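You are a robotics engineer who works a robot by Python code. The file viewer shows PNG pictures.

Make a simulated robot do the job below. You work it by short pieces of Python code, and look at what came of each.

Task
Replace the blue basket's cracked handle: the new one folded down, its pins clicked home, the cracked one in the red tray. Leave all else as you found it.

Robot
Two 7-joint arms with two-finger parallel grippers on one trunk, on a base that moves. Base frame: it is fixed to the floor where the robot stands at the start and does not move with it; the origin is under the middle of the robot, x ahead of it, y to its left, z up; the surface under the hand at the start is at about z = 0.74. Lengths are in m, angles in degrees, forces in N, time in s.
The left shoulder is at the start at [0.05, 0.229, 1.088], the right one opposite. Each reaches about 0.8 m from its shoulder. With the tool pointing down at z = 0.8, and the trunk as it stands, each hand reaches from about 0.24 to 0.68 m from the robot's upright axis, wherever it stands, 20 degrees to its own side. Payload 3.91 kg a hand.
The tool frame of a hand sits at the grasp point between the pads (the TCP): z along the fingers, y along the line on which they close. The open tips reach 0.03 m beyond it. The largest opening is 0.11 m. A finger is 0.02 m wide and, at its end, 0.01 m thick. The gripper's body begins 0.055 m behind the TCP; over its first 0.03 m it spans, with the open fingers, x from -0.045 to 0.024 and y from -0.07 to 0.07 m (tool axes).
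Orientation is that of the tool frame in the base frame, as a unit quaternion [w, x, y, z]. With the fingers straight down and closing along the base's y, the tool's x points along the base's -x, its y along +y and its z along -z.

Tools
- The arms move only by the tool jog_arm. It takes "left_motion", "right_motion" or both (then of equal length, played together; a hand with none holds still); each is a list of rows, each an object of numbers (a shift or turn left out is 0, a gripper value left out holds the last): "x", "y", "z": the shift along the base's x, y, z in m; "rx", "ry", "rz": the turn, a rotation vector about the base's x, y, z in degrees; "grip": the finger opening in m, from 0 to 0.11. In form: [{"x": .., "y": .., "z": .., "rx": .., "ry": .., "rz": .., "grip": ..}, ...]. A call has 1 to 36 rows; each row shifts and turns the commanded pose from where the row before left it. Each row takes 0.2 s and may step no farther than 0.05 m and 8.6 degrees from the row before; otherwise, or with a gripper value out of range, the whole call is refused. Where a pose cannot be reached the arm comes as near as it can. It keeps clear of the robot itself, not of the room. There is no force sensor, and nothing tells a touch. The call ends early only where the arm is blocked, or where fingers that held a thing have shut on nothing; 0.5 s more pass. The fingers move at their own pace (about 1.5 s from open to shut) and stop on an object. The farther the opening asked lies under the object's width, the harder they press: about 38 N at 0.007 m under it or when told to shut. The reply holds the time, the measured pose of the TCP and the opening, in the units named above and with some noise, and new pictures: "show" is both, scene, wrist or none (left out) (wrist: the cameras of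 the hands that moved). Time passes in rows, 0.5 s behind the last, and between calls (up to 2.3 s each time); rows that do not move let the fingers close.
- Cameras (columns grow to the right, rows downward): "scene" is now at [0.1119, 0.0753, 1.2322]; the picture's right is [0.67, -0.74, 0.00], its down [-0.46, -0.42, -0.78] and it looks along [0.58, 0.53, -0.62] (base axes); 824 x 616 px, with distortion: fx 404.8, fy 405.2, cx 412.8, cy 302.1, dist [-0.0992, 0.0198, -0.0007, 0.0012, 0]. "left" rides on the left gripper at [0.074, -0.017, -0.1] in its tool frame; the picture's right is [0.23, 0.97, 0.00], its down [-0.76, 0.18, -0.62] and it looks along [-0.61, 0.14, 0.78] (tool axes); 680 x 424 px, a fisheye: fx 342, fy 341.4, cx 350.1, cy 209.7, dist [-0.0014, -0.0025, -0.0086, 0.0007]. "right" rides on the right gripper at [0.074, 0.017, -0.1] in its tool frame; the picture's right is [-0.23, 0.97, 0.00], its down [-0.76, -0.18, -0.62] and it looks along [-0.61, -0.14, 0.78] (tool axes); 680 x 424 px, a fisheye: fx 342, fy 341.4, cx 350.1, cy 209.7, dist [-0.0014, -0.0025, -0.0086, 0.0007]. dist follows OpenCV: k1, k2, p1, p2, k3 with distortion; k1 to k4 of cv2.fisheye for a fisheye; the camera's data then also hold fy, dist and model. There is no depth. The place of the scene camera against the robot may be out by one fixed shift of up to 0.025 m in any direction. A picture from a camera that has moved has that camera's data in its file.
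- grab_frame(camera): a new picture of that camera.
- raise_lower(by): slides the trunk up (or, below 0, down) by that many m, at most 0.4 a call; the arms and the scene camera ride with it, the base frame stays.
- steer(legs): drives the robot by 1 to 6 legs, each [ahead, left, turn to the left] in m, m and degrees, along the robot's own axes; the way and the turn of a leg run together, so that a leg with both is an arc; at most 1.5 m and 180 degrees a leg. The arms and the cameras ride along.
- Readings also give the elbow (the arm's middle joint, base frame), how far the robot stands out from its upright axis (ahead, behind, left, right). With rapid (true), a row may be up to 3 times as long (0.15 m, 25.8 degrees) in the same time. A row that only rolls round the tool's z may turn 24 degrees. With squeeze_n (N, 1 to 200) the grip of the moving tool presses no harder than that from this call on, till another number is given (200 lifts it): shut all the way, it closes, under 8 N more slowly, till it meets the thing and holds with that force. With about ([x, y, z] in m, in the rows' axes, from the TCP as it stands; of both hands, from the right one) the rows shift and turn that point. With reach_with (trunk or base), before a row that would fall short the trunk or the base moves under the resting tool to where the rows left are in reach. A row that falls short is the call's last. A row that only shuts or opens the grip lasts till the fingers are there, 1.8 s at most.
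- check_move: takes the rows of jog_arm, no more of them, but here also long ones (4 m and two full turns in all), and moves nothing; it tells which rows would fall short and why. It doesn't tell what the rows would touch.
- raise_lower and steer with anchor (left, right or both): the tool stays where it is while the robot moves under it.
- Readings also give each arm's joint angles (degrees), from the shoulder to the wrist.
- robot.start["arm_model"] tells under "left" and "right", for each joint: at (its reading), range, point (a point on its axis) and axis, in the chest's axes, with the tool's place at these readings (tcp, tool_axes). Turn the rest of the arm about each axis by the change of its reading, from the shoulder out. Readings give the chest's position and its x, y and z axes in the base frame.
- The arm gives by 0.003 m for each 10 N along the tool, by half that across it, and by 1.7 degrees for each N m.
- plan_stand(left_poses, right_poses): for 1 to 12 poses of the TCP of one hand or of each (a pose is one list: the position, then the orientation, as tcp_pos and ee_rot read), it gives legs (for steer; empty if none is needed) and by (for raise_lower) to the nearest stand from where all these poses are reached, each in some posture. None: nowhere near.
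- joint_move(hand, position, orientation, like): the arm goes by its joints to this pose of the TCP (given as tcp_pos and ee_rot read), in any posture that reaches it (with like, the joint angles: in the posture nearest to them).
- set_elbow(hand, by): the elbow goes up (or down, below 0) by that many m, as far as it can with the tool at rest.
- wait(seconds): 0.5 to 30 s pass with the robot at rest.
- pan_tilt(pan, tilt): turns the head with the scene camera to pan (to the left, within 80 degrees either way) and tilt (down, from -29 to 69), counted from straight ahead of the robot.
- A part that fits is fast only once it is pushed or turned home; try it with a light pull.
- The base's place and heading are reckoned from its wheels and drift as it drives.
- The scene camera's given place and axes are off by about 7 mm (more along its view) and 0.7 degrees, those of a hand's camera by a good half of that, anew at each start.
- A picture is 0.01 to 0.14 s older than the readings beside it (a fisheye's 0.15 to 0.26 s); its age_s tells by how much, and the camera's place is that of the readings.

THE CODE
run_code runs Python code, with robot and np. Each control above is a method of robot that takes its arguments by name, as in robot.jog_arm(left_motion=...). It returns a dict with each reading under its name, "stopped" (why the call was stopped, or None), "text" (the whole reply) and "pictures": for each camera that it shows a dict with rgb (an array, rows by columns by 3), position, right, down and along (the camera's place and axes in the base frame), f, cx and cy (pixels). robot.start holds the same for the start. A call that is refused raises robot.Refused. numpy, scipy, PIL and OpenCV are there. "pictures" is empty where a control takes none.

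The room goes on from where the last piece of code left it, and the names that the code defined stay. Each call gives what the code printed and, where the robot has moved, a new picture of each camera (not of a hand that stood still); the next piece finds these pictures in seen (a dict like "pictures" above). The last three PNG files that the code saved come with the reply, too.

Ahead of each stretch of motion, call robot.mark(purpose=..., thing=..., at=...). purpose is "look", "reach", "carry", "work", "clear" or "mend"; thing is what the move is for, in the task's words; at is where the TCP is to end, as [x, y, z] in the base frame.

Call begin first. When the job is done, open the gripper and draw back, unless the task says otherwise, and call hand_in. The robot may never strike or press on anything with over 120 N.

Request:
begin()

```text
The code runs in /workdir/runs/start0.
time: 0.0
left_tcp_pos: [0.2788, 0.3556, 1.085]
left_ee_rot: [0.0, 0.0, 1.0, 0.0]
left_gripper_width: 0.11
left_joint angles: [19.4, 114.3, 7.9, 124.3, 125.3, -98.7, 34.5]
left_elbow: [0.0256, 0.51, 1.2183]
right_tcp_pos: [0.4135, 0.0525, 1.093]
right_ee_rot: [0.0, 0.0, 1.0, -0.001]
right_gripper_width: 0.11
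right_joint angles: [100.7, 0.2, -66.3, 78.0, 96.3, -115.2, 81.4]
right_elbow: [0.3524, -0.212, 1.1556]
trunk travel left (down, up): [-0.308, 0.195]
robot x, y, heading: [0.0019, 0.0026, -0.2]
stands out: [0.458, 0.295, 0.584, 0.295]
chest position: [-0.0007, -0.0007, 1.089]
chest axes: [[1.0, 0.0, 0.0], [0.0, 1.0, 0.0], [0.0, 0.0, 1.0]]
head pan, tilt: [42.3, 38.7]
at 0 s; pictures: scene, right, left
```

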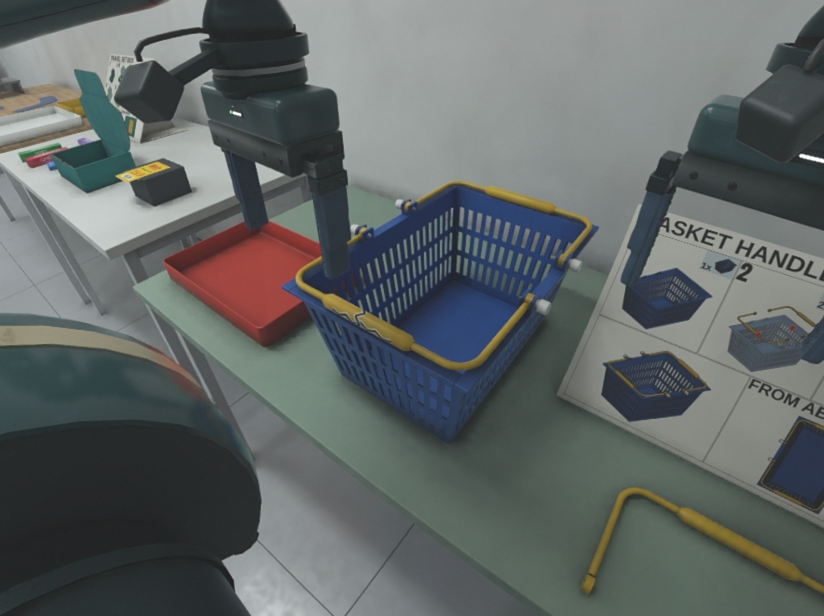

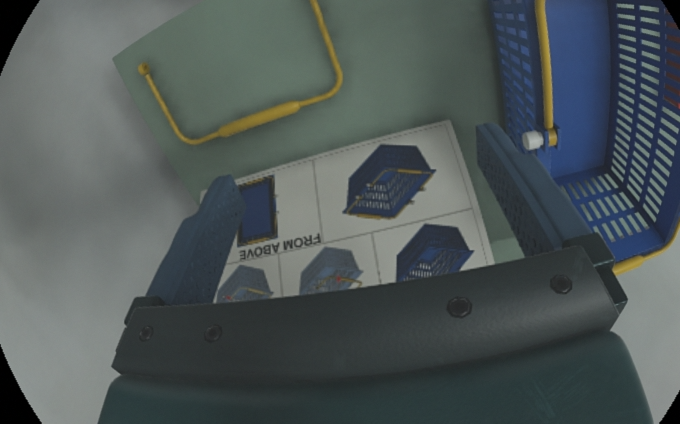

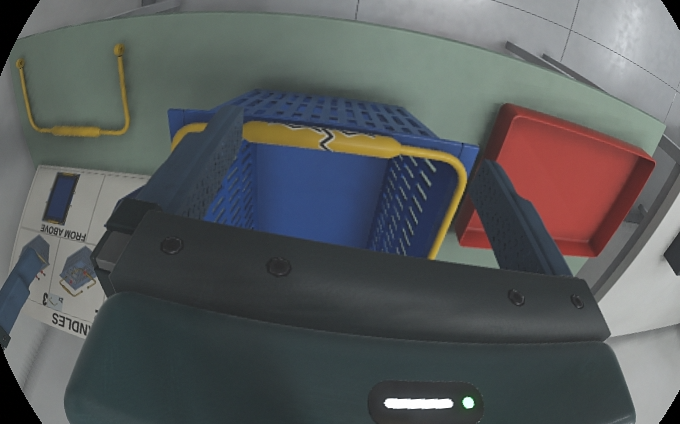

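```python
import cv2, os
from PIL import Image
print(robot.start.keys())
print(robot.start['text'])
print(robot.start['arm_model'])
for k,p in robot.start['pictures'].items():
    print(k,{a:b for a,b in p.items() if a!='rgb'})
print(os.listdir('.'))
def crop(p,box,s,name):
    im=Image.fromarray(p['rgb'] if isinstance(p,dict) else p).crop(box)
    im=im.resize((int(im.width*s),int(im.height*s)),Image.BICUBIC); im.save(name)
P0=robot.start['pictures']
crop(P0['scene'],(270,160,630,460),3.5,'a.png')
crop(P0['scene'],(550,190,824,540),3.5,'b.png')
crop(P0['right'],(200,80,620,320),3.5,'c.png')
```

```text
dict_keys(['stopped', 'text', 'time', 'left_tcp_pos', 'left_ee_rot', 'left_gripper_width', 'left_joint angles', 'left_elbow', 'right_tcp_pos', 'right_ee_rot', 'right_gripper_width', 'right_joint angles', 'right_elbow', 'trunk travel left (down, up)', 'robot x, y, heading', 'stands out', 'chest position', 'chest axes', 'head pan, tilt', 'pictures', 'arm_model'])
time: 0.0
left_tcp_pos: [0.2788, 0.3556, 1.085]
left_ee_rot: [0.0, 0.0, 1.0, 0.0]
left_gripper_width: 0.11
left_joint angles: [19.4, 114.3, 7.9, 124.3, 125.3, -98.7, 34.5]
left_elbow: [0.0256, 0.51, 1.2183]
right_tcp_pos: [0.4135, 0.0525, 1.093]
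right_ee_rot: [0.0, 0.0, 1.0, -0.001]
right_gripper_width: 0.11
right_joint angles: [100.7, 0.2, -66.3, 78.0, 96.3, -115.2, 81.4]
right_elbow: [0.3524, -0.212, 1.1556]
trunk travel left (down, up): [-0.308, 0.195]
robot x, y, heading: [0.0019, 0.0026, -0.2]
stands out: [0.458, 0.295, 0.584, 0.295]
chest position: [-0.0007, -0.0007, 1.089]
chest axes: [[1.0, 0.0, 0.0], [0.0, 1.0, 0.0], [0.0, 0.0, 1.0]]
head pan, tilt: [42.3, 38.7]
{'left': {'at': [19.38, 114.28, 7.88, 124.25, 125.34, -98.68, 34.49], 'range': [[-66.0, 170.0], [-23.0, 147.0], [-147.0, 147.0], [2.0, 144.0], [-164.0, 164.0], [-115.0, 115.0], [-172.0, 172.0]], 'point': [[0.05, 0.1646, 0.0], [0.05, 0.229, 0.0], [0.0373, 0.3138, 0.0361], [0.0256, 0.5105, 0.1292], [0.1116, 0.4712, 0.1551], [0.2778, 0.357, 0.1859], [0.2778, 0.357, 0.1309]], 'axis': [[0.0, -1.0, 0.0], [0.9433, 0.0, 0.3319], [0.1365, -0.9116, -0.3879], [0.429, 0.4073, -0.8063], [-0.8149, 0.5596, -0.1509], [-0.5661, -0.8244, -0.0002], [-0.0002, -0.0002, 1.0]], 'slides': [False, False, False, False, False, False, False], 'tcp': [0.2779, 0.357, -0.0041], 'tool_axes': [[-1.0, -0.0001, -0.0002], [-0.0001, 1.0, 0.0002], [0.0002, 0.0002, -1.0]]}, 'right': {'at': [100.69, 0.18, -66.32, 77.96, 96.28, -115.17, 81.44], 'range': [[-66.0, 170.0], [-23.0, 147.0], [-147.0, 147.0], [2.0, 144.0], [-164.0, 164.0], [-115.0, 115.0], [-172.0, 172.0]], 'point': [[0.05, -0.1646, 0.0], [0.05, -0.229, 0.0], [0.1414, -0.2293, 0.0173], [0.3532, -0.2117, 0.0654], [0.3856, -0.1296, 0.1082], [0.4131, 0.053, 0.195], [0.4131, 0.053, 0.14]], 'axis': [[0.0, -1.0, 0.0], [0.1855, 0.0, -0.9826], [0.9826, -0.0031, 0.1855], [-0.1712, -0.4016, 0.8997], [0.1348, 0.895, 0.4252], [0.9888, -0.1489, 0.0], [0.0, -0.0001, -1.0]], 'slides': [False, False, False, False, False, False, False], 'tcp':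 [0.4131, 0.0529, 0.005], 'tool_axes': [[-1.0, 0.0001, 0.0], [0.0001, 1.0, -0.0001], [0.0, -0.0001, -1.0]]}}
scene {'position': array([0.1119, 0.0753, 1.2322]), 'right': array([ 0.6735, -0.7392,  0.    ]), 'down': array([-0.4619, -0.4208, -0.7808]), 'along': array([ 0.5772,  0.5258, -0.6248]), 'f': 404.8, 'cx': 412.8, 'cy': 302.1, 'fy': 405.2, 'dist': array([-0.0992,  0.0198, -0.0007,  0.0012,  0.    ]), 'model': 'radial', 'age_s': 0.04}
right {'position': array([0.3397, 0.0709, 1.1945]), 'right': array([ 0.2258,  0.9742, -0.0019]), 'down': array([ 0.7625, -0.1755,  0.6227]), 'along': array([ 0.6063, -0.142 , -0.7825]), 'f': 342.0, 'cx': 350.1, 'cy': 209.7, 'fy': 341.4, 'dist': array([-0.0014, -0.0025, -0.0086,  0.0007]), 'model': 'fisheye', 'age_s': 0.219}
left {'position': array([0.2054, 0.3414, 1.1846]), 'right': array([-0.2288,  0.9734,  0.0011]), 'down': array([0.7613, 0.1783, 0.6235]), 'along': array([ 0.6067,  0.1435, -0.7818]), 'f': 342.0, 'cx': 350.1, 'cy': 209.7, 'fy': 341.4, 'dist': array([-0.0014, -0.0025, -0.0086,  0.0007]), 'model': 'fisheye', 'age_s': 0.19}
['now.json', '.link', '.new', '.mark', '.shown', 'printed.txt', 'pics']
at 0 s; pictures: a.png, b.png, c.png
```

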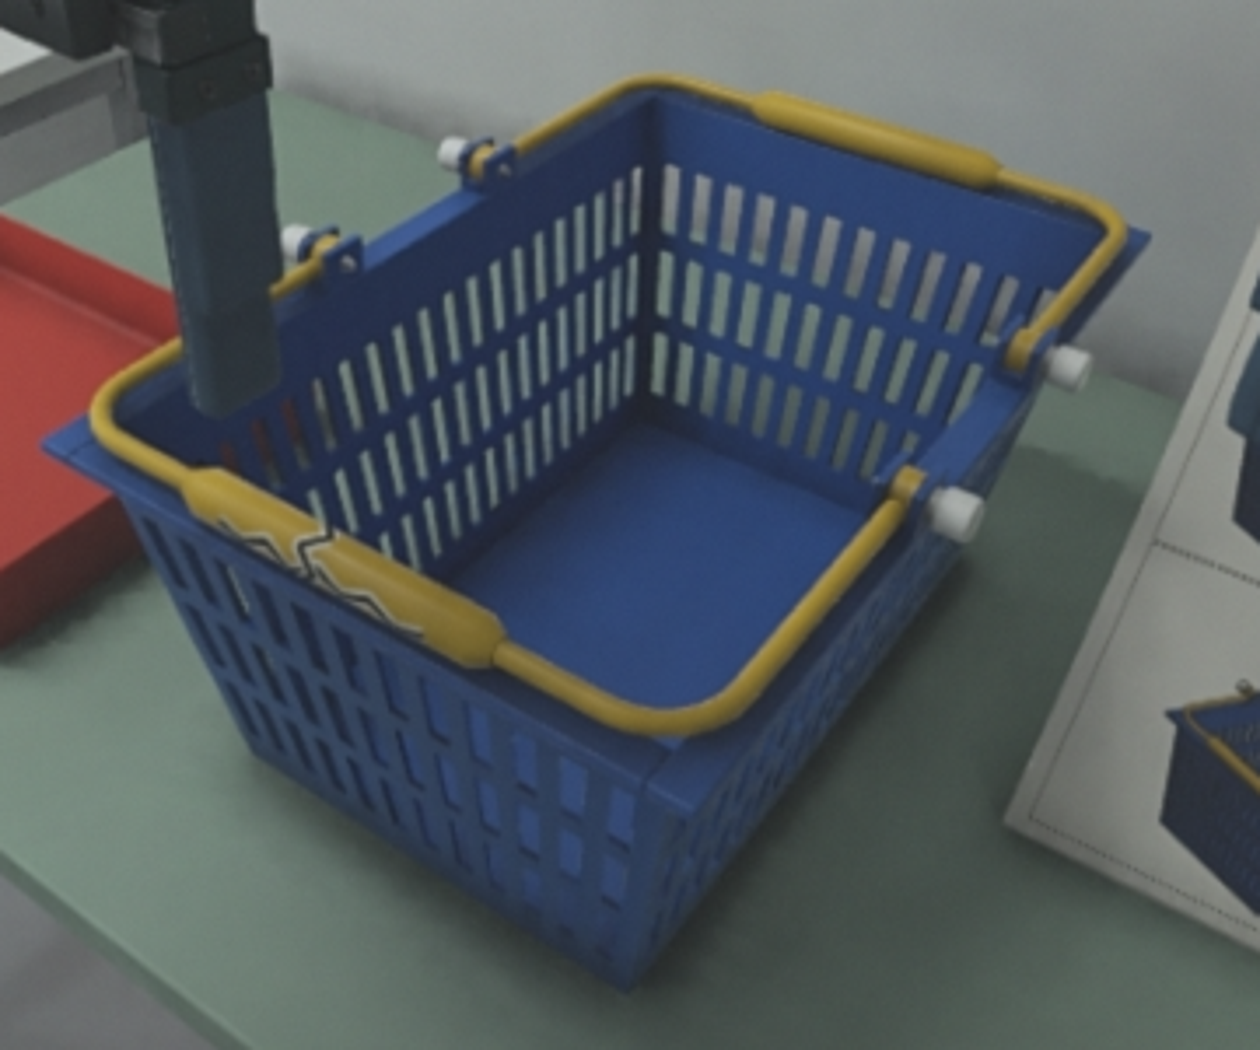

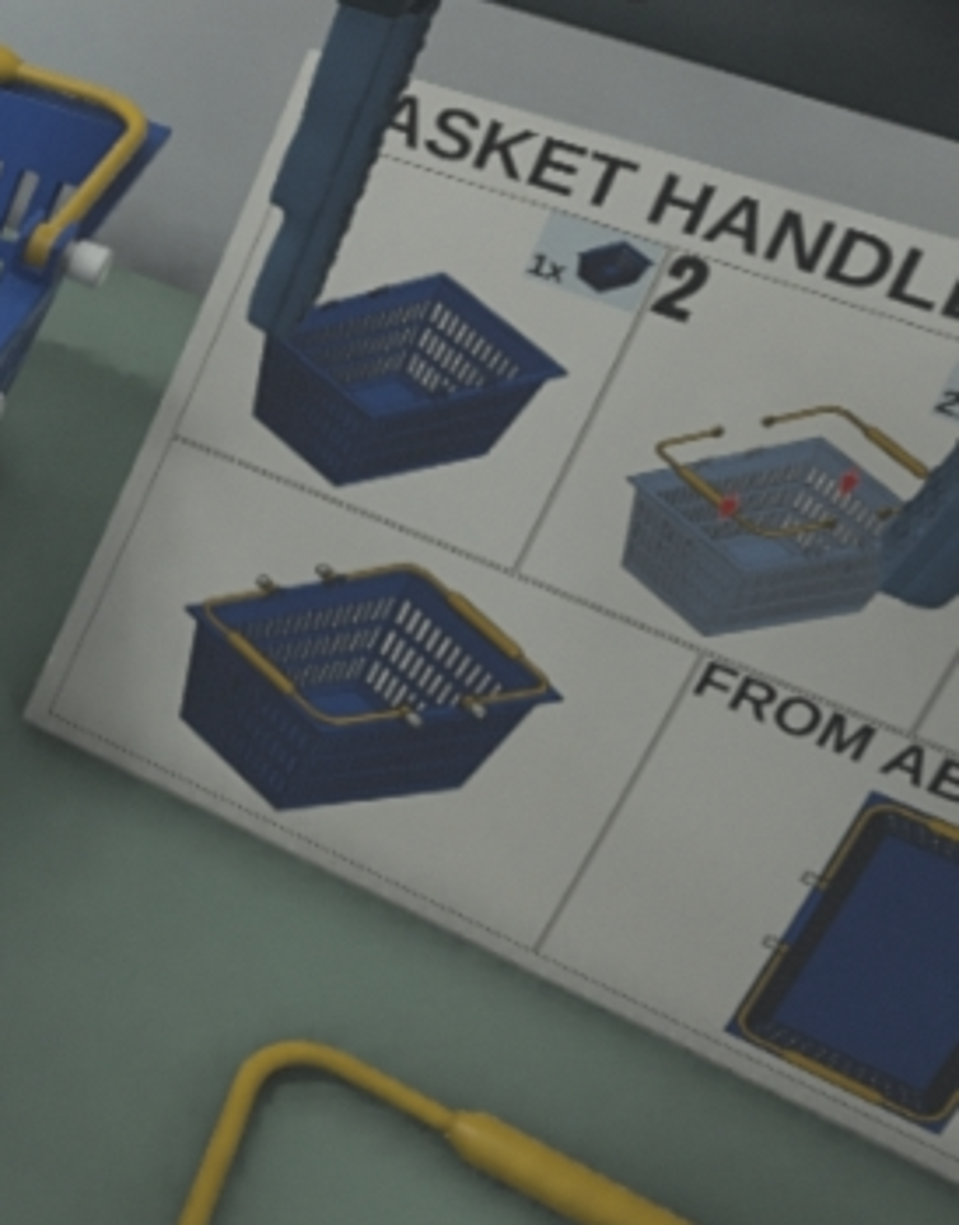

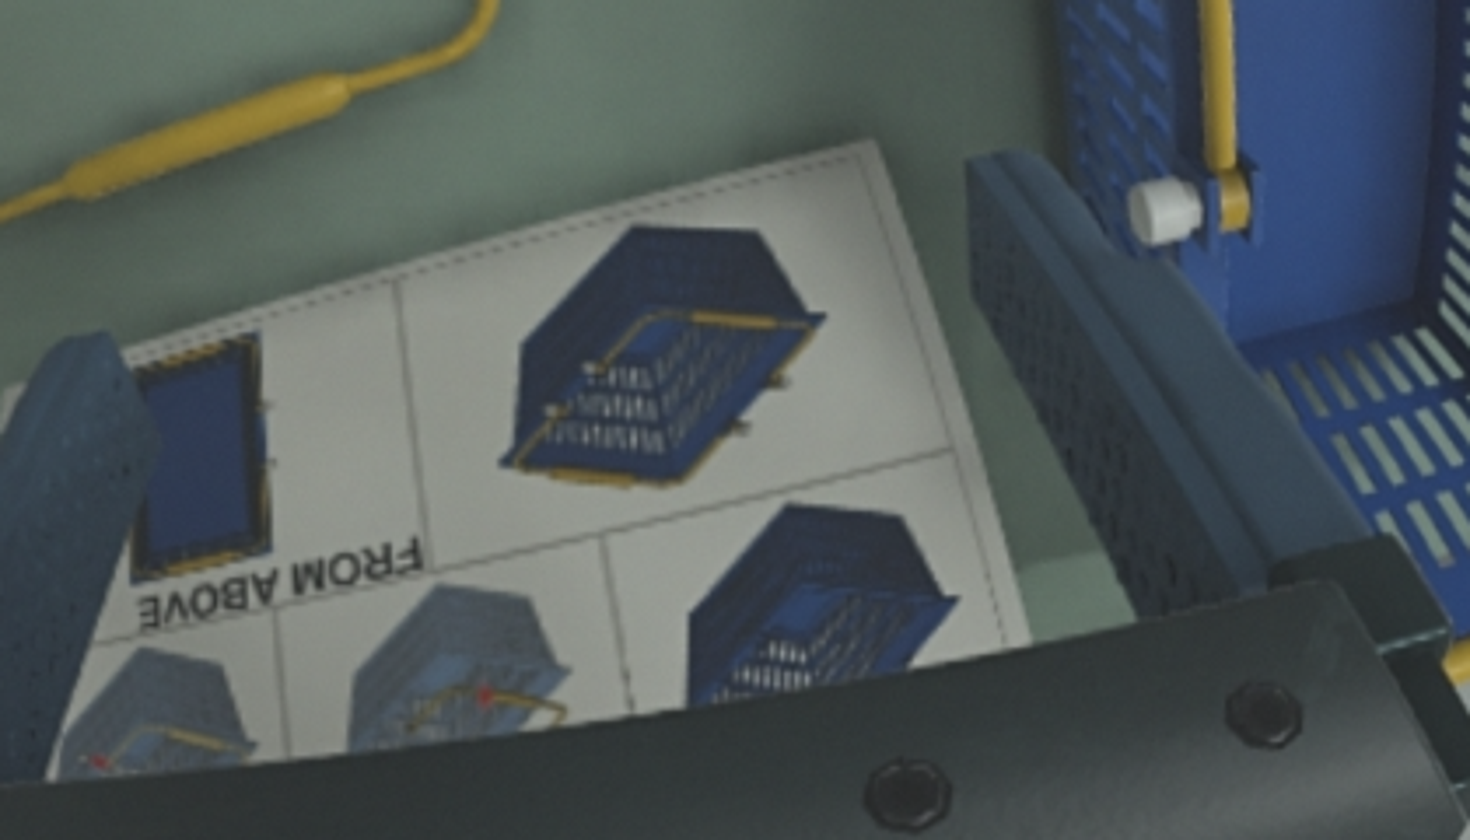

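```python
from scipy.spatial.transform import Rotation as Rot
from scipy.optimize import least_squares
np.set_printoptions(precision=4,suppress=True,linewidth=160)
def Kmat(p): return np.array([[p['f'],0,p['cx']],[0,p.get('fy',p['f']),p['cy']],[0,0,1.]])
def camR(p): return np.array([p['right'],p['down'],p['along']],float).T
def ray(p,uv):
    uv=np.array(uv,float).reshape(-1,1,2)
    if p['model']=='fisheye': n=cv2.fisheye.undistortPoints(uv,Kmat(p),np.array(p['dist'],float))
    else: n=cv2.undistortPointsIter(uv,Kmat(p),np.array(p['dist'],float),None,None,(3,100,1e-9))
    n=n.reshape(-1,2); d=np.c_[n,np.ones(len(n))]@camR(p).T
    d/=np.linalg.norm(d,axis=1)[:,None]
    return d[0] if len(d)==1 else d
def proj(p,X):
    X=np.array(X,float).reshape(-1,3); c=(X-np.array(p['position']))@camR(p)
    if p['model']=='fisheye':
        r=np.hypot(c[:,0],c[:,1]); th=np.arctan2(r,c[:,2]); k=p['dist']
        td=th*(1+k[0]*th**2+k[1]*th**4+k[2]*th**6+k[3]*th**8)
        s=td/np.maximum(r,1e-12)
        uv=np.c_[p['f']*c[:,0]*s+p['cx'],p['fy']*c[:,1]*s+p['cy']]
    else:
        uv=cv2.projectPoints(c,np.zeros(3),np.zeros(3),Kmat(p),np.array(p['dist'],float))[0].reshape(-1,2)
    return uv[0] if len(uv)==1 else uv
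def onz(p,uv,z):
    d=ray(p,uv); o=np.array(p['position']); 
    if d.ndim==1: return o+d*(z-o[2])/d[2]
    return o+d*((z-o[2])/d[:,2])[:,None]
def tri(*obs):
    A=np.zeros((3,3));b=np.zeros(3)
    for p,uv in obs:
        d=ray(p,uv);M=np.eye(3)-np.outer(d,d);A+=M;b+=M@np.array(p['position'])
    X=np.linalg.solve(A,b)
    return X,[np.round(proj(p,X)-uv,1) for p,uv in obs]
def grab(cam,n=6):
    ps=[]
    for i in range(n):
        r=robot.grab_frame(camera=cam); ps.append(r['pictures'][cam])
    p=dict(ps[-1]); p['rgb']=np.mean([q['rgb'].astype(float) for q in ps],0).round().astype(np.uint8)
    for k in ('position','right','down','along'): p[k]=np.mean([q[k] for q in ps],0)
    return p
r=robot.grab_frame(camera='scene'); print(r['text'], r.keys())
S0=grab('scene');L0=grab('left');R0=grab('right')
print(S0['position'],L0['position'],R0['position'])
robot.mark(purpose='look',thing='instruction card and new handle',at=[0.4135,0.0525,1.093])
r=robot.pan_tilt(pan=-8,tilt=42); print(r['text'])
S1=grab('scene')
crop(S1,(200,100,700,500),3,'a.png')
```

```text
taken dict_keys(['stopped', 'text', 'taken', 'pictures'])
[0.1119 0.0753 1.2322] [0.2054 0.3414 1.1846] [0.3397 0.0709 1.1945]
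time: 1.6
left_tcp_pos: [0.2787, 0.3556, 1.085]
left_ee_rot: [0.0, 0.0, 1.0, 0.0]
left_gripper_width: 0.11
left_joint angles: [19.4, 114.3, 7.9, 124.3, 125.3, -98.7, 34.5]
left_elbow: [0.0256, 0.51, 1.2183]
right_tcp_pos: [0.4135, 0.0525, 1.093]
right_ee_rot: [0.0, 0.0, 1.0, -0.001]
right_gripper_width: 0.11
right_joint angles: [100.7, 0.2, -66.3, 78.0, 96.3, -115.2, 81.4]
right_elbow: [0.3524, -0.212, 1.1556]
trunk travel left (down, up): [-0.308, 0.195]
robot x, y, heading: [0.0019, 0.0026, -0.2]
stands out: [0.458, 0.295, 0.584, 0.295]
chest position: [-0.0007, -0.0007, 1.089]
chest axes: [[1.0, 0.0, 0.0], [0.0, 1.0, 0.0], [0.0, 0.0, 1.0]]
head pan, tilt: [-8.1, 42.0]
at 2 s; pictures: scene, a.png
```

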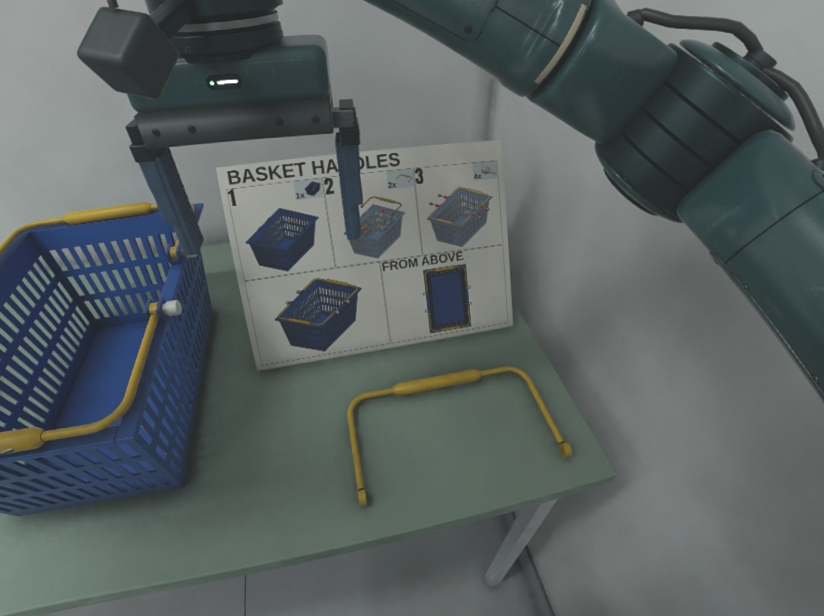

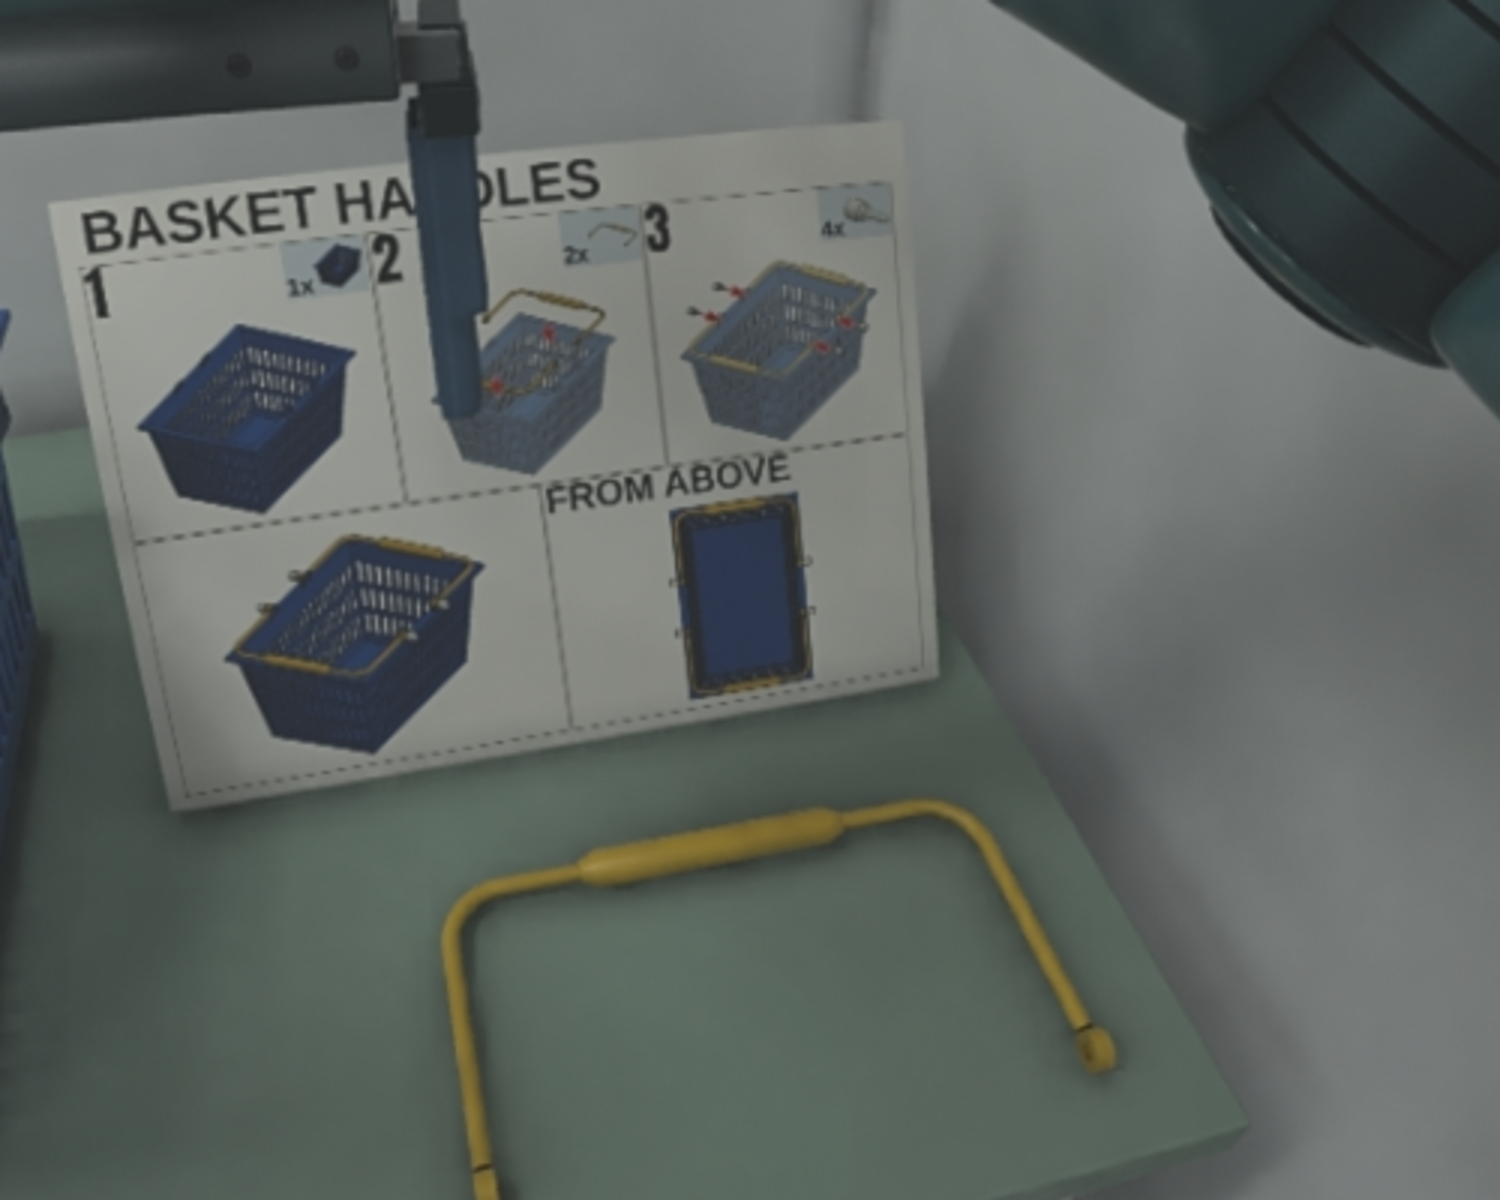

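```python
from PIL import ImageDraw
def zoom(p,c,h,s,grid=10,marks=None,gain=1.0):
    if np.isscalar(h): h=(h,h)
    x0,y0=int(round(c[0]-h[0])),int(round(c[1]-h[1]))
    im=Image.fromarray(np.clip(p['rgb'].astype(float)*gain,0,255).astype(np.uint8)).crop((x0,y0,x0+2*h[0],y0+2*h[1])).resize((2*h[0]*s,2*h[1]*s),Image.BICUBIC)
    d=ImageDraw.Draw(im)
    for x in range((x0//grid+1)*grid,x0+2*h[0],grid):
        X=(x-x0+.5)*s; d.line([X,0,X,8],fill=(255,255,0)); d.text((X+2,8),str(x),fill=(255,255,255))
        for y in range((y0//grid+1)*grid,y0+2*h[1],grid):
            Y=(y-y0+.5)*s; d.ellipse([X-1,Y-1,X+1,Y+1],fill=(255,0,255))
    for y in range((y0//grid+1)*grid,y0+2*h[1],grid):
        Y=(y-y0+.5)*s; d.line([0,Y,8,Y],fill=(255,255,0)); d.text((10,Y-5),str(y),fill=(255,255,255))
    if marks is not None:
        for m in np.array(marks).reshape(-1,2):
            X=(m[0]-x0+.5)*s;Y=(m[1]-y0+.5)*s; d.ellipse([X-1.5,Y-1.5,X+1.5,Y+1.5],fill=(255,0,0))
    return im
def sheet(ims,name,cols=None):
    cols=cols or len(ims); w=max(i.width for i in ims);h=max(i.height for i in ims)
    rows=(len(ims)+cols-1)//cols
    o=Image.new('RGB',(w*cols,h*rows))
    for k,i in enumerate(ims): o.paste(i,((k%cols)*w,(k//cols)*h))
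    o.save(name)
sheet([zoom(S0,(538,304),20,14,gain=1.3),zoom(S0,(362,231),20,14,gain=1.3),zoom(S0,(405,206),20,14,gain=1.3),zoom(S0,(570,264),20,14,gain=1.3),zoom(S1,(165,307),20,14,gain=1.3),zoom(R0,(541,140),20,14,gain=1.3)],'a.png',3)
sheet([zoom(S1,(487,171),16,16,gain=1.5),zoom(S1,(565,449),16,16,gain=1.5),zoom(S1,(362,497),16,16,gain=1.5),zoom(S0,(589,583),16,16,gain=1.5),zoom(R0,(144,70),16,16,gain=1.5),zoom(L0,(119,50),16,16,gain=1.5)],'b.png',3)
print({k:v for k,v in S1.items() if k!='rgb'})
```

```text
{'position': array([ 0.1365, -0.0152,  1.2258]), 'right': array([-0.1403, -0.9901,  0.    ]), 'down': array([-0.662 ,  0.0938, -0.7436]), 'along': array([ 0.7362, -0.1043, -0.6686]), 'f': 404.8, 'cx': 412.8, 'cy': 302.1, 'fy': 405.2, 'dist': array([-0.0992,  0.0198, -0.0007,  0.0012,  0.    ]), 'model': 'radial', 'age_s': 0.025}
at 2 s; pictures: a.png, b.png
```

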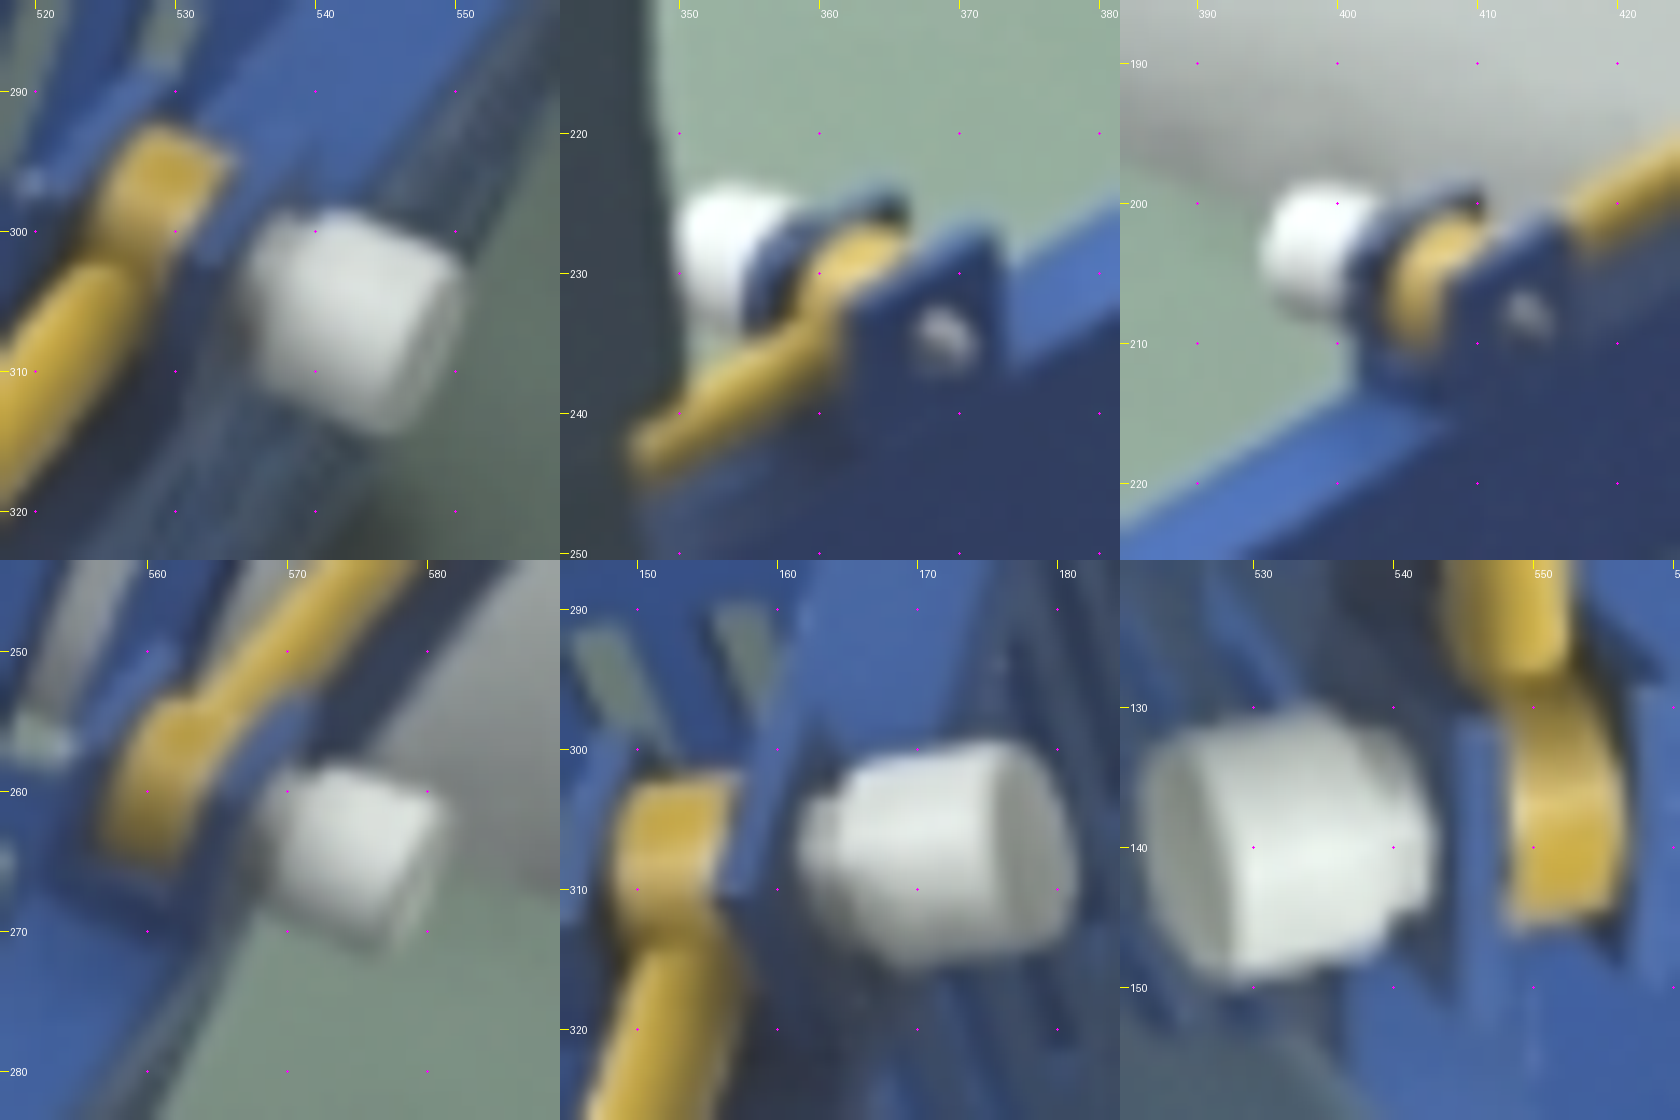

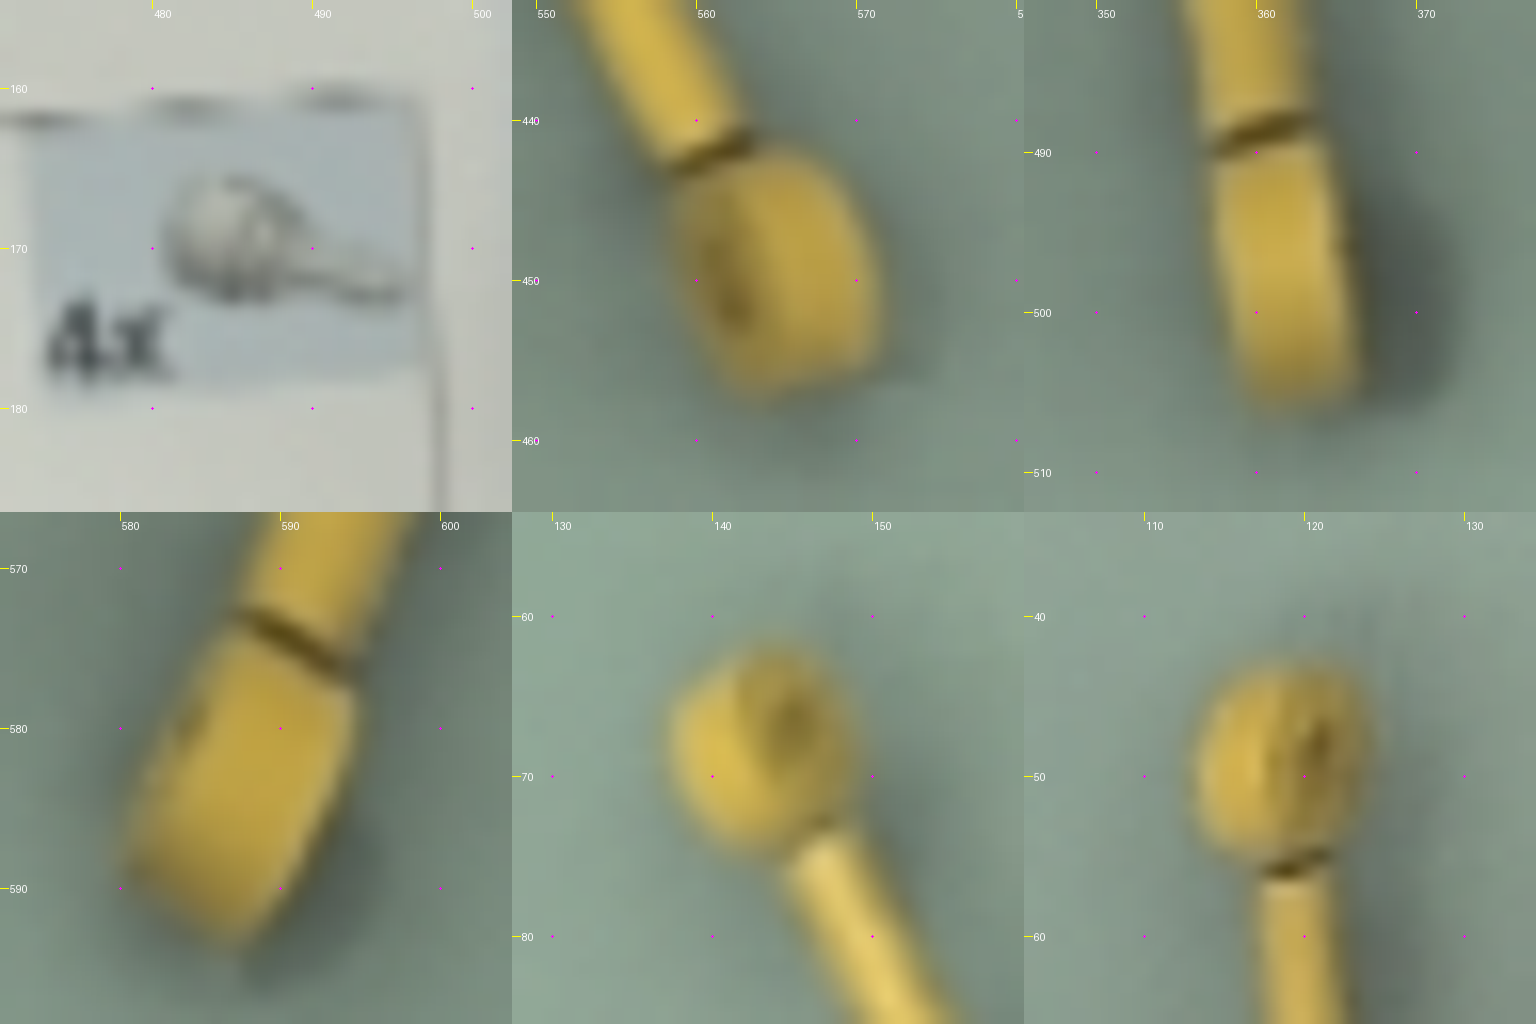

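```python
print('pinR face',tri((S0,(547.8,308.3)),(S1,(178.3,306.5)),(R0,(525.3,141))))
print('eyeR',tri((S0,(528,298.5)),(S1,(152.5,309)),(R0,(552,137.5))))
print('new eye L',tri((S0,(587.5,583.3)),(S1,(361.8,497.5)),(L0,(118.7,49))))
print('new eye R',tri((R0,(143.2,68.4)),(S1,(565,449.3)),(L0,(20,64))))
sheet([zoom(S0,(290,288),20,10,gain=1.5),zoom(S0,(462,385),20,10,gain=1.5),zoom(S0,(590,228),20,10,gain=1.5),zoom(S0,(452,435),20,10,gain=1.5),
zoom(L0,(470,150),20,10,gain=1.5),zoom(L0,(175,115),20,10,gain=1.5),zoom(S1,(130,435),20,10,gain=1.5),zoom(S1,(195,210),20,10,gain=1.5),
zoom(S1,(180,480),20,10,gain=1.5),zoom(S0,(360,318),20,10,gain=1.5),zoom(L0,(326,140),20,10,gain=1.5),zoom(L0,(20,64),20,10,gain=1.5)],'a.png',4)
crop(L0,(0,0,680,300),2.5,'b.png')
```

```text
pinR face (array([0.5116, 0.2106, 0.913 ]), [array([ 0.2, -0.1]), array([0.9, 0.1]), array([ 1. , -0.2])])
eyeR (array([0.5102, 0.24  , 0.9149]), [array([-0.8, -0.7]), array([ 1.3, -0.4]), array([-0.1, -0.8])])
new eye L (array([0.3364, 0.0204, 0.7358]), [array([2.4, 1.6]), array([-1.8,  1.7]), array([0.1, 0.9])])
new eye R (array([ 0.3608, -0.2515,  0.7336]), [array([ 2.3, -0.6]), array([1.7, 1.1]), array([-1. ,  0.9])])
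at 2 s; pictures: a.png, b.png
```

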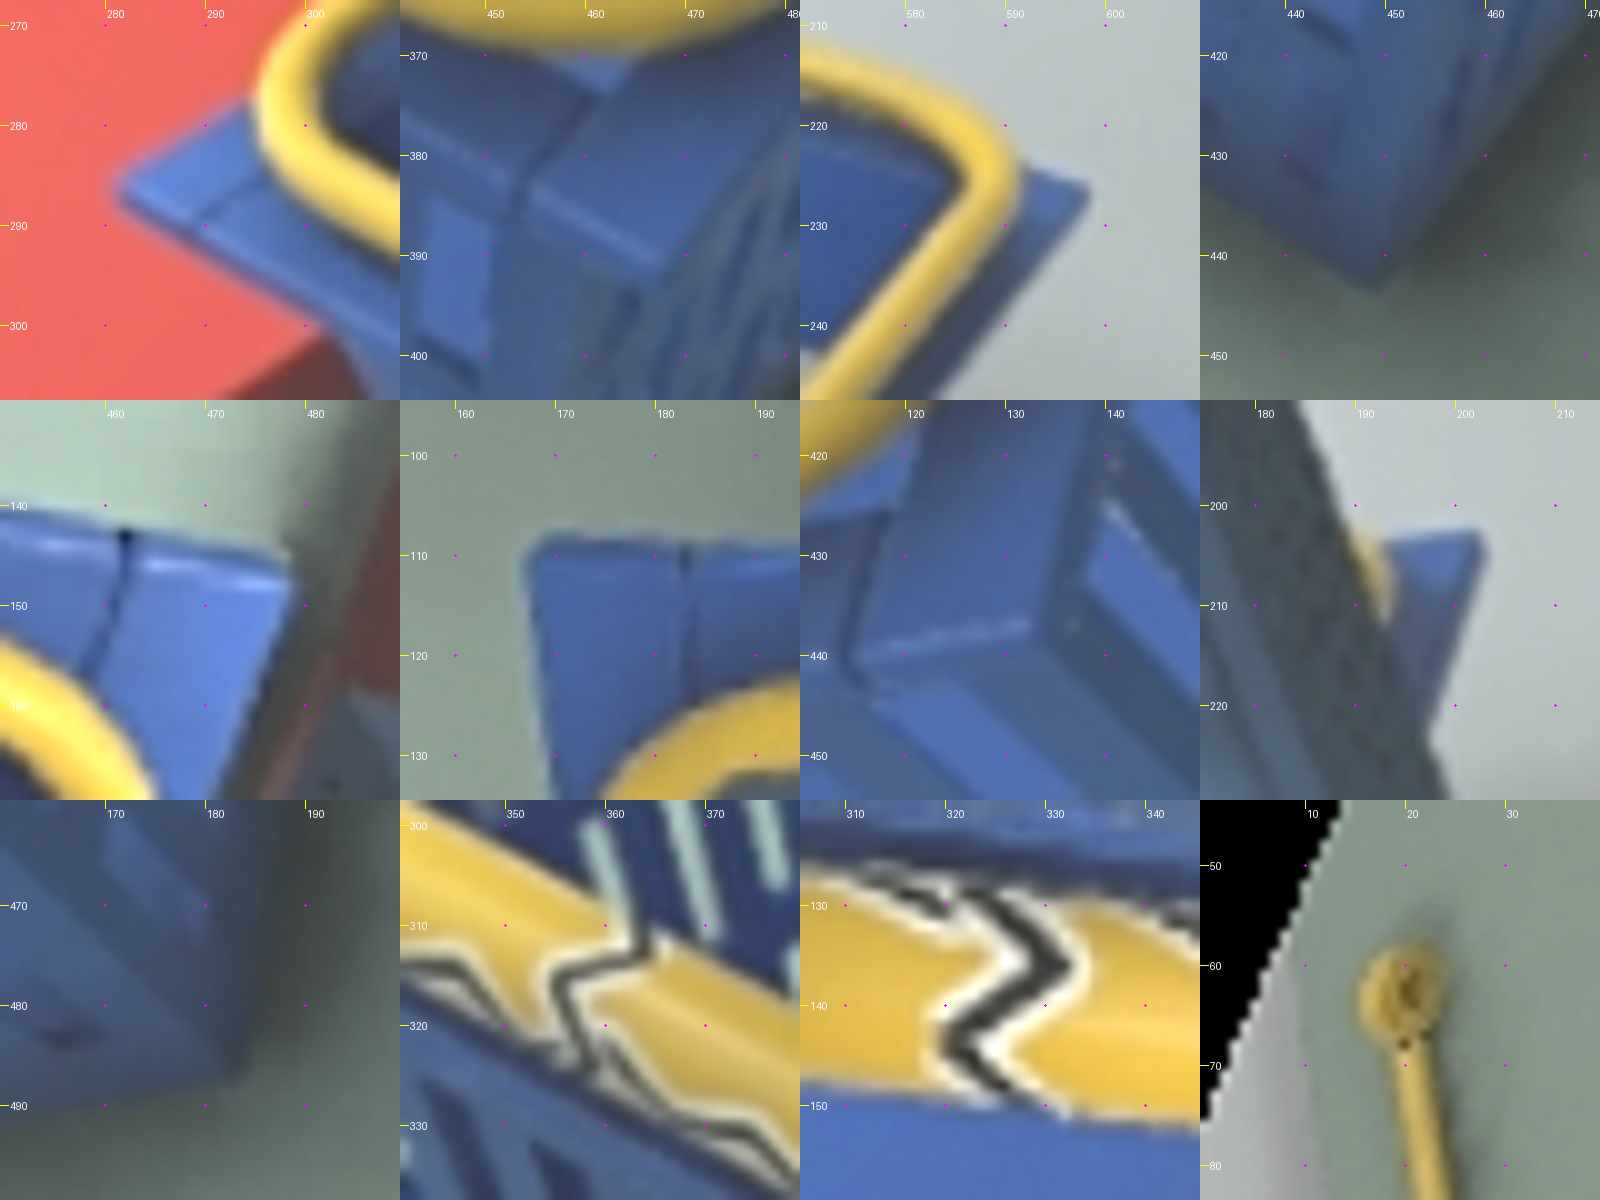

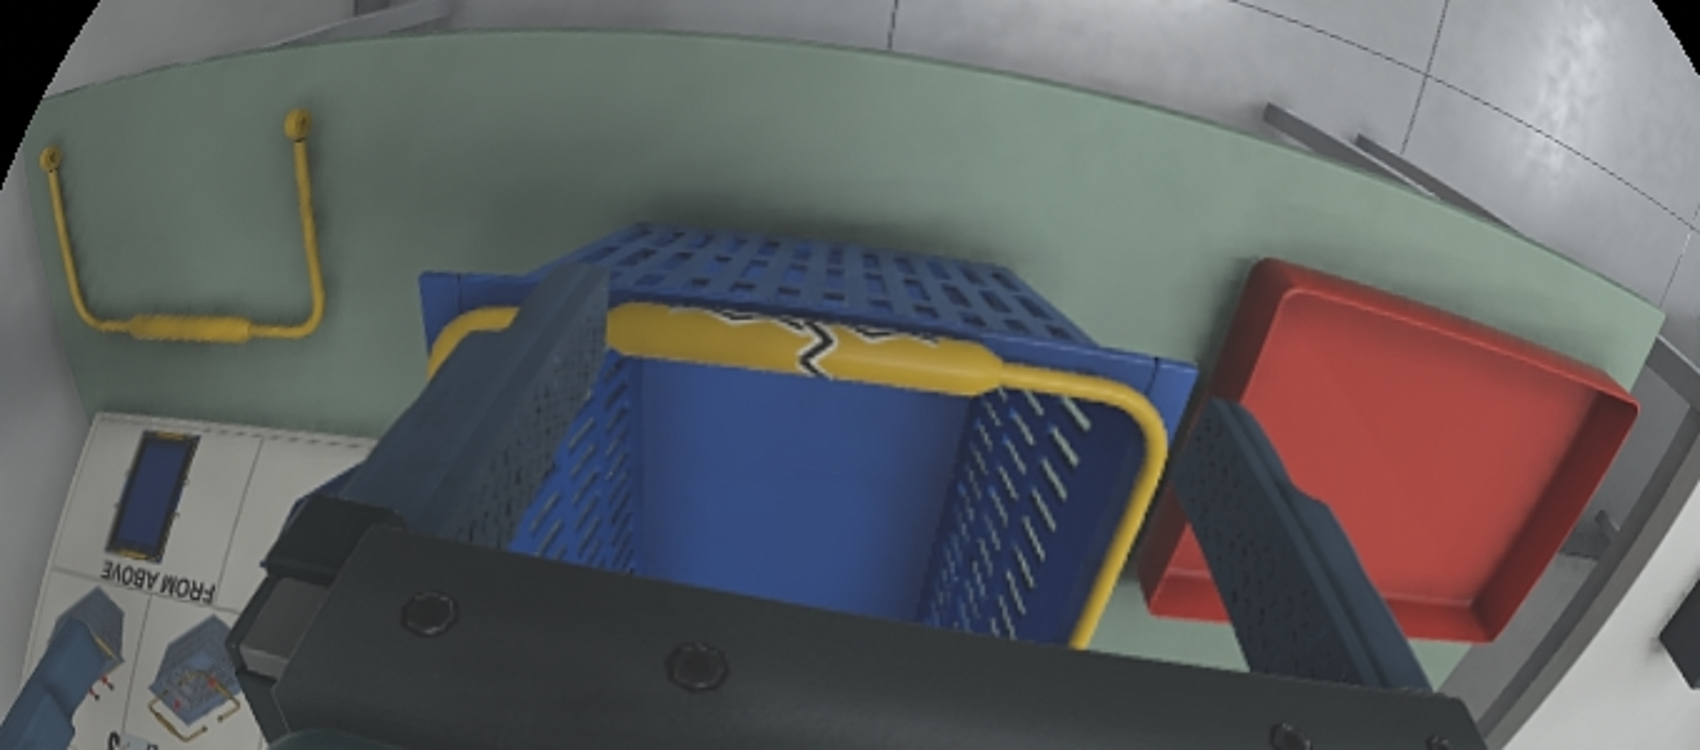

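```python
print('NL',tri((S0,(281,286)),(L0,(479,148))))
print('NR',tri((S0,(467.5,391.5)),(L0,(166.5,110.8)),(S1,(133,436.5))))
print('FR',tri((S0,(598.7,226)),(S1,(202.8,202.3))))
print('bottom NR',tri((S0,(448.8,444)),(S1,(183.8,487)),(L0,(255,88.5))))
print('crack',tri((S0,(355.3,316)),(L0,(331,136))),tri((S0,(364,313.3)),(L0,(321,143.7))))
for n,uv in dict(eyeL=(363,233),eyeL2=(407.5,206.5),eyeR2=(561.5,260),pinLtip=(369,235),headL=(354.5,228.5),corner=(456,186)).items(): print(n,onz(S0,uv,0.914))
for uv in [(505,103),(657,160),(597,257),(459,245)]: print('tray',onz(L0,uv,0.775))
for uv in [(163,262),(263,333),(252,220)]: print('tray',onz(S0,uv,0.775))
for uv in [(257,371),(513,326)]: print('card',onz(S1,uv,0.735))
print('card top',tri((S0,(640,204)),(S1,(216,167))), tri((S0,(557,395)),(S1,(257,371)),(R0,(450,120))))
for uv in [(0,614),(616,477),(520,312),(210,245)]: print('table',onz(S1,uv,0.735))
for uv in [(134,286),(349,186)]: print('table',onz(S0,uv,0.735))
for uv in [(393,390),(481,374),(361.8,497.5),(565,449.3)]: print('new',onz(S1,uv,0.742))
```

```text
NL (array([0.3107, 0.4879, 0.9209]), [array([ 1.7, -1. ]), array([ 1.4, -2.3])])
NR (array([0.3367, 0.2039, 0.9181]), [array([ 2.9, -0.1]), array([ 1.2, -1.7]), array([-2.1,  0.1])])
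FR (array([0.7917, 0.2548, 0.9045]), [array([ 0.2, -0.5]), array([0.1, 0.5])])
bottom NR (array([0.3779, 0.2457, 0.7279]), [array([2.1, 0.7]), array([-2. ,  1.1]), array([0.5, 0.2])])
crack (array([0.3252, 0.355 , 0.937 ]), [array([ 1.4, -1.2]), array([ 1.1, -2.3])]) (array([0.3324, 0.3484, 0.9401]), [array([ 1.2, -1.1]), array([ 0.9, -2.1])])
eyeL [0.4832 0.5219 0.914 ]
eyeL2 [0.6025 0.5352 0.914 ]
eyeR2 [0.6258 0.2483 0.914 ]
pinLtip [0.4852 0.5099 0.914 ]
headL [0.484  0.5436 0.914 ]
corner [0.7361 0.528  0.914 ]
tray [0.2979 0.5765 0.775 ]
tray [0.2745 0.9524 0.775 ]
tray [0.5292 0.9745 0.775 ]
tray [0.5567 0.6194 0.775 ]
tray [0.2726 0.9523 0.775 ]
tray [0.3041 0.5897 0.775 ]
tray [0.5059 0.9758 0.775 ]
card [0.5528 0.1698 0.735 ]
card [ 0.5923 -0.2529  0.735 ]
card top (array([0.7148, 0.1874, 0.9946]), [array([ 0.3, -0.7]), array([0.1, 0.7])]) (array([0.5757, 0.1784, 0.7079]), [array([0.5, 0.1]), array([ 0.9, -0.1]), array([ 1.3, -0.5])])
table [0.2537 0.4058 0.735 ]
table [ 0.3145 -0.2989  0.735 ]
table [ 0.6241 -0.2766  0.735 ]
table [0.9278 0.3284 0.735 ]
table [0.2029 0.9805 0.735 ]
table [0.8645 1.0298 0.735 ]
new [ 0.4851 -0.0356  0.742 ]
new [ 0.4953 -0.1693  0.742 ]
new [0.3356 0.0177 0.742 ]
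new [ 0.3588 -0.246   0.742 ]
at 2 s; pictures: none, as the robot has not moved
```

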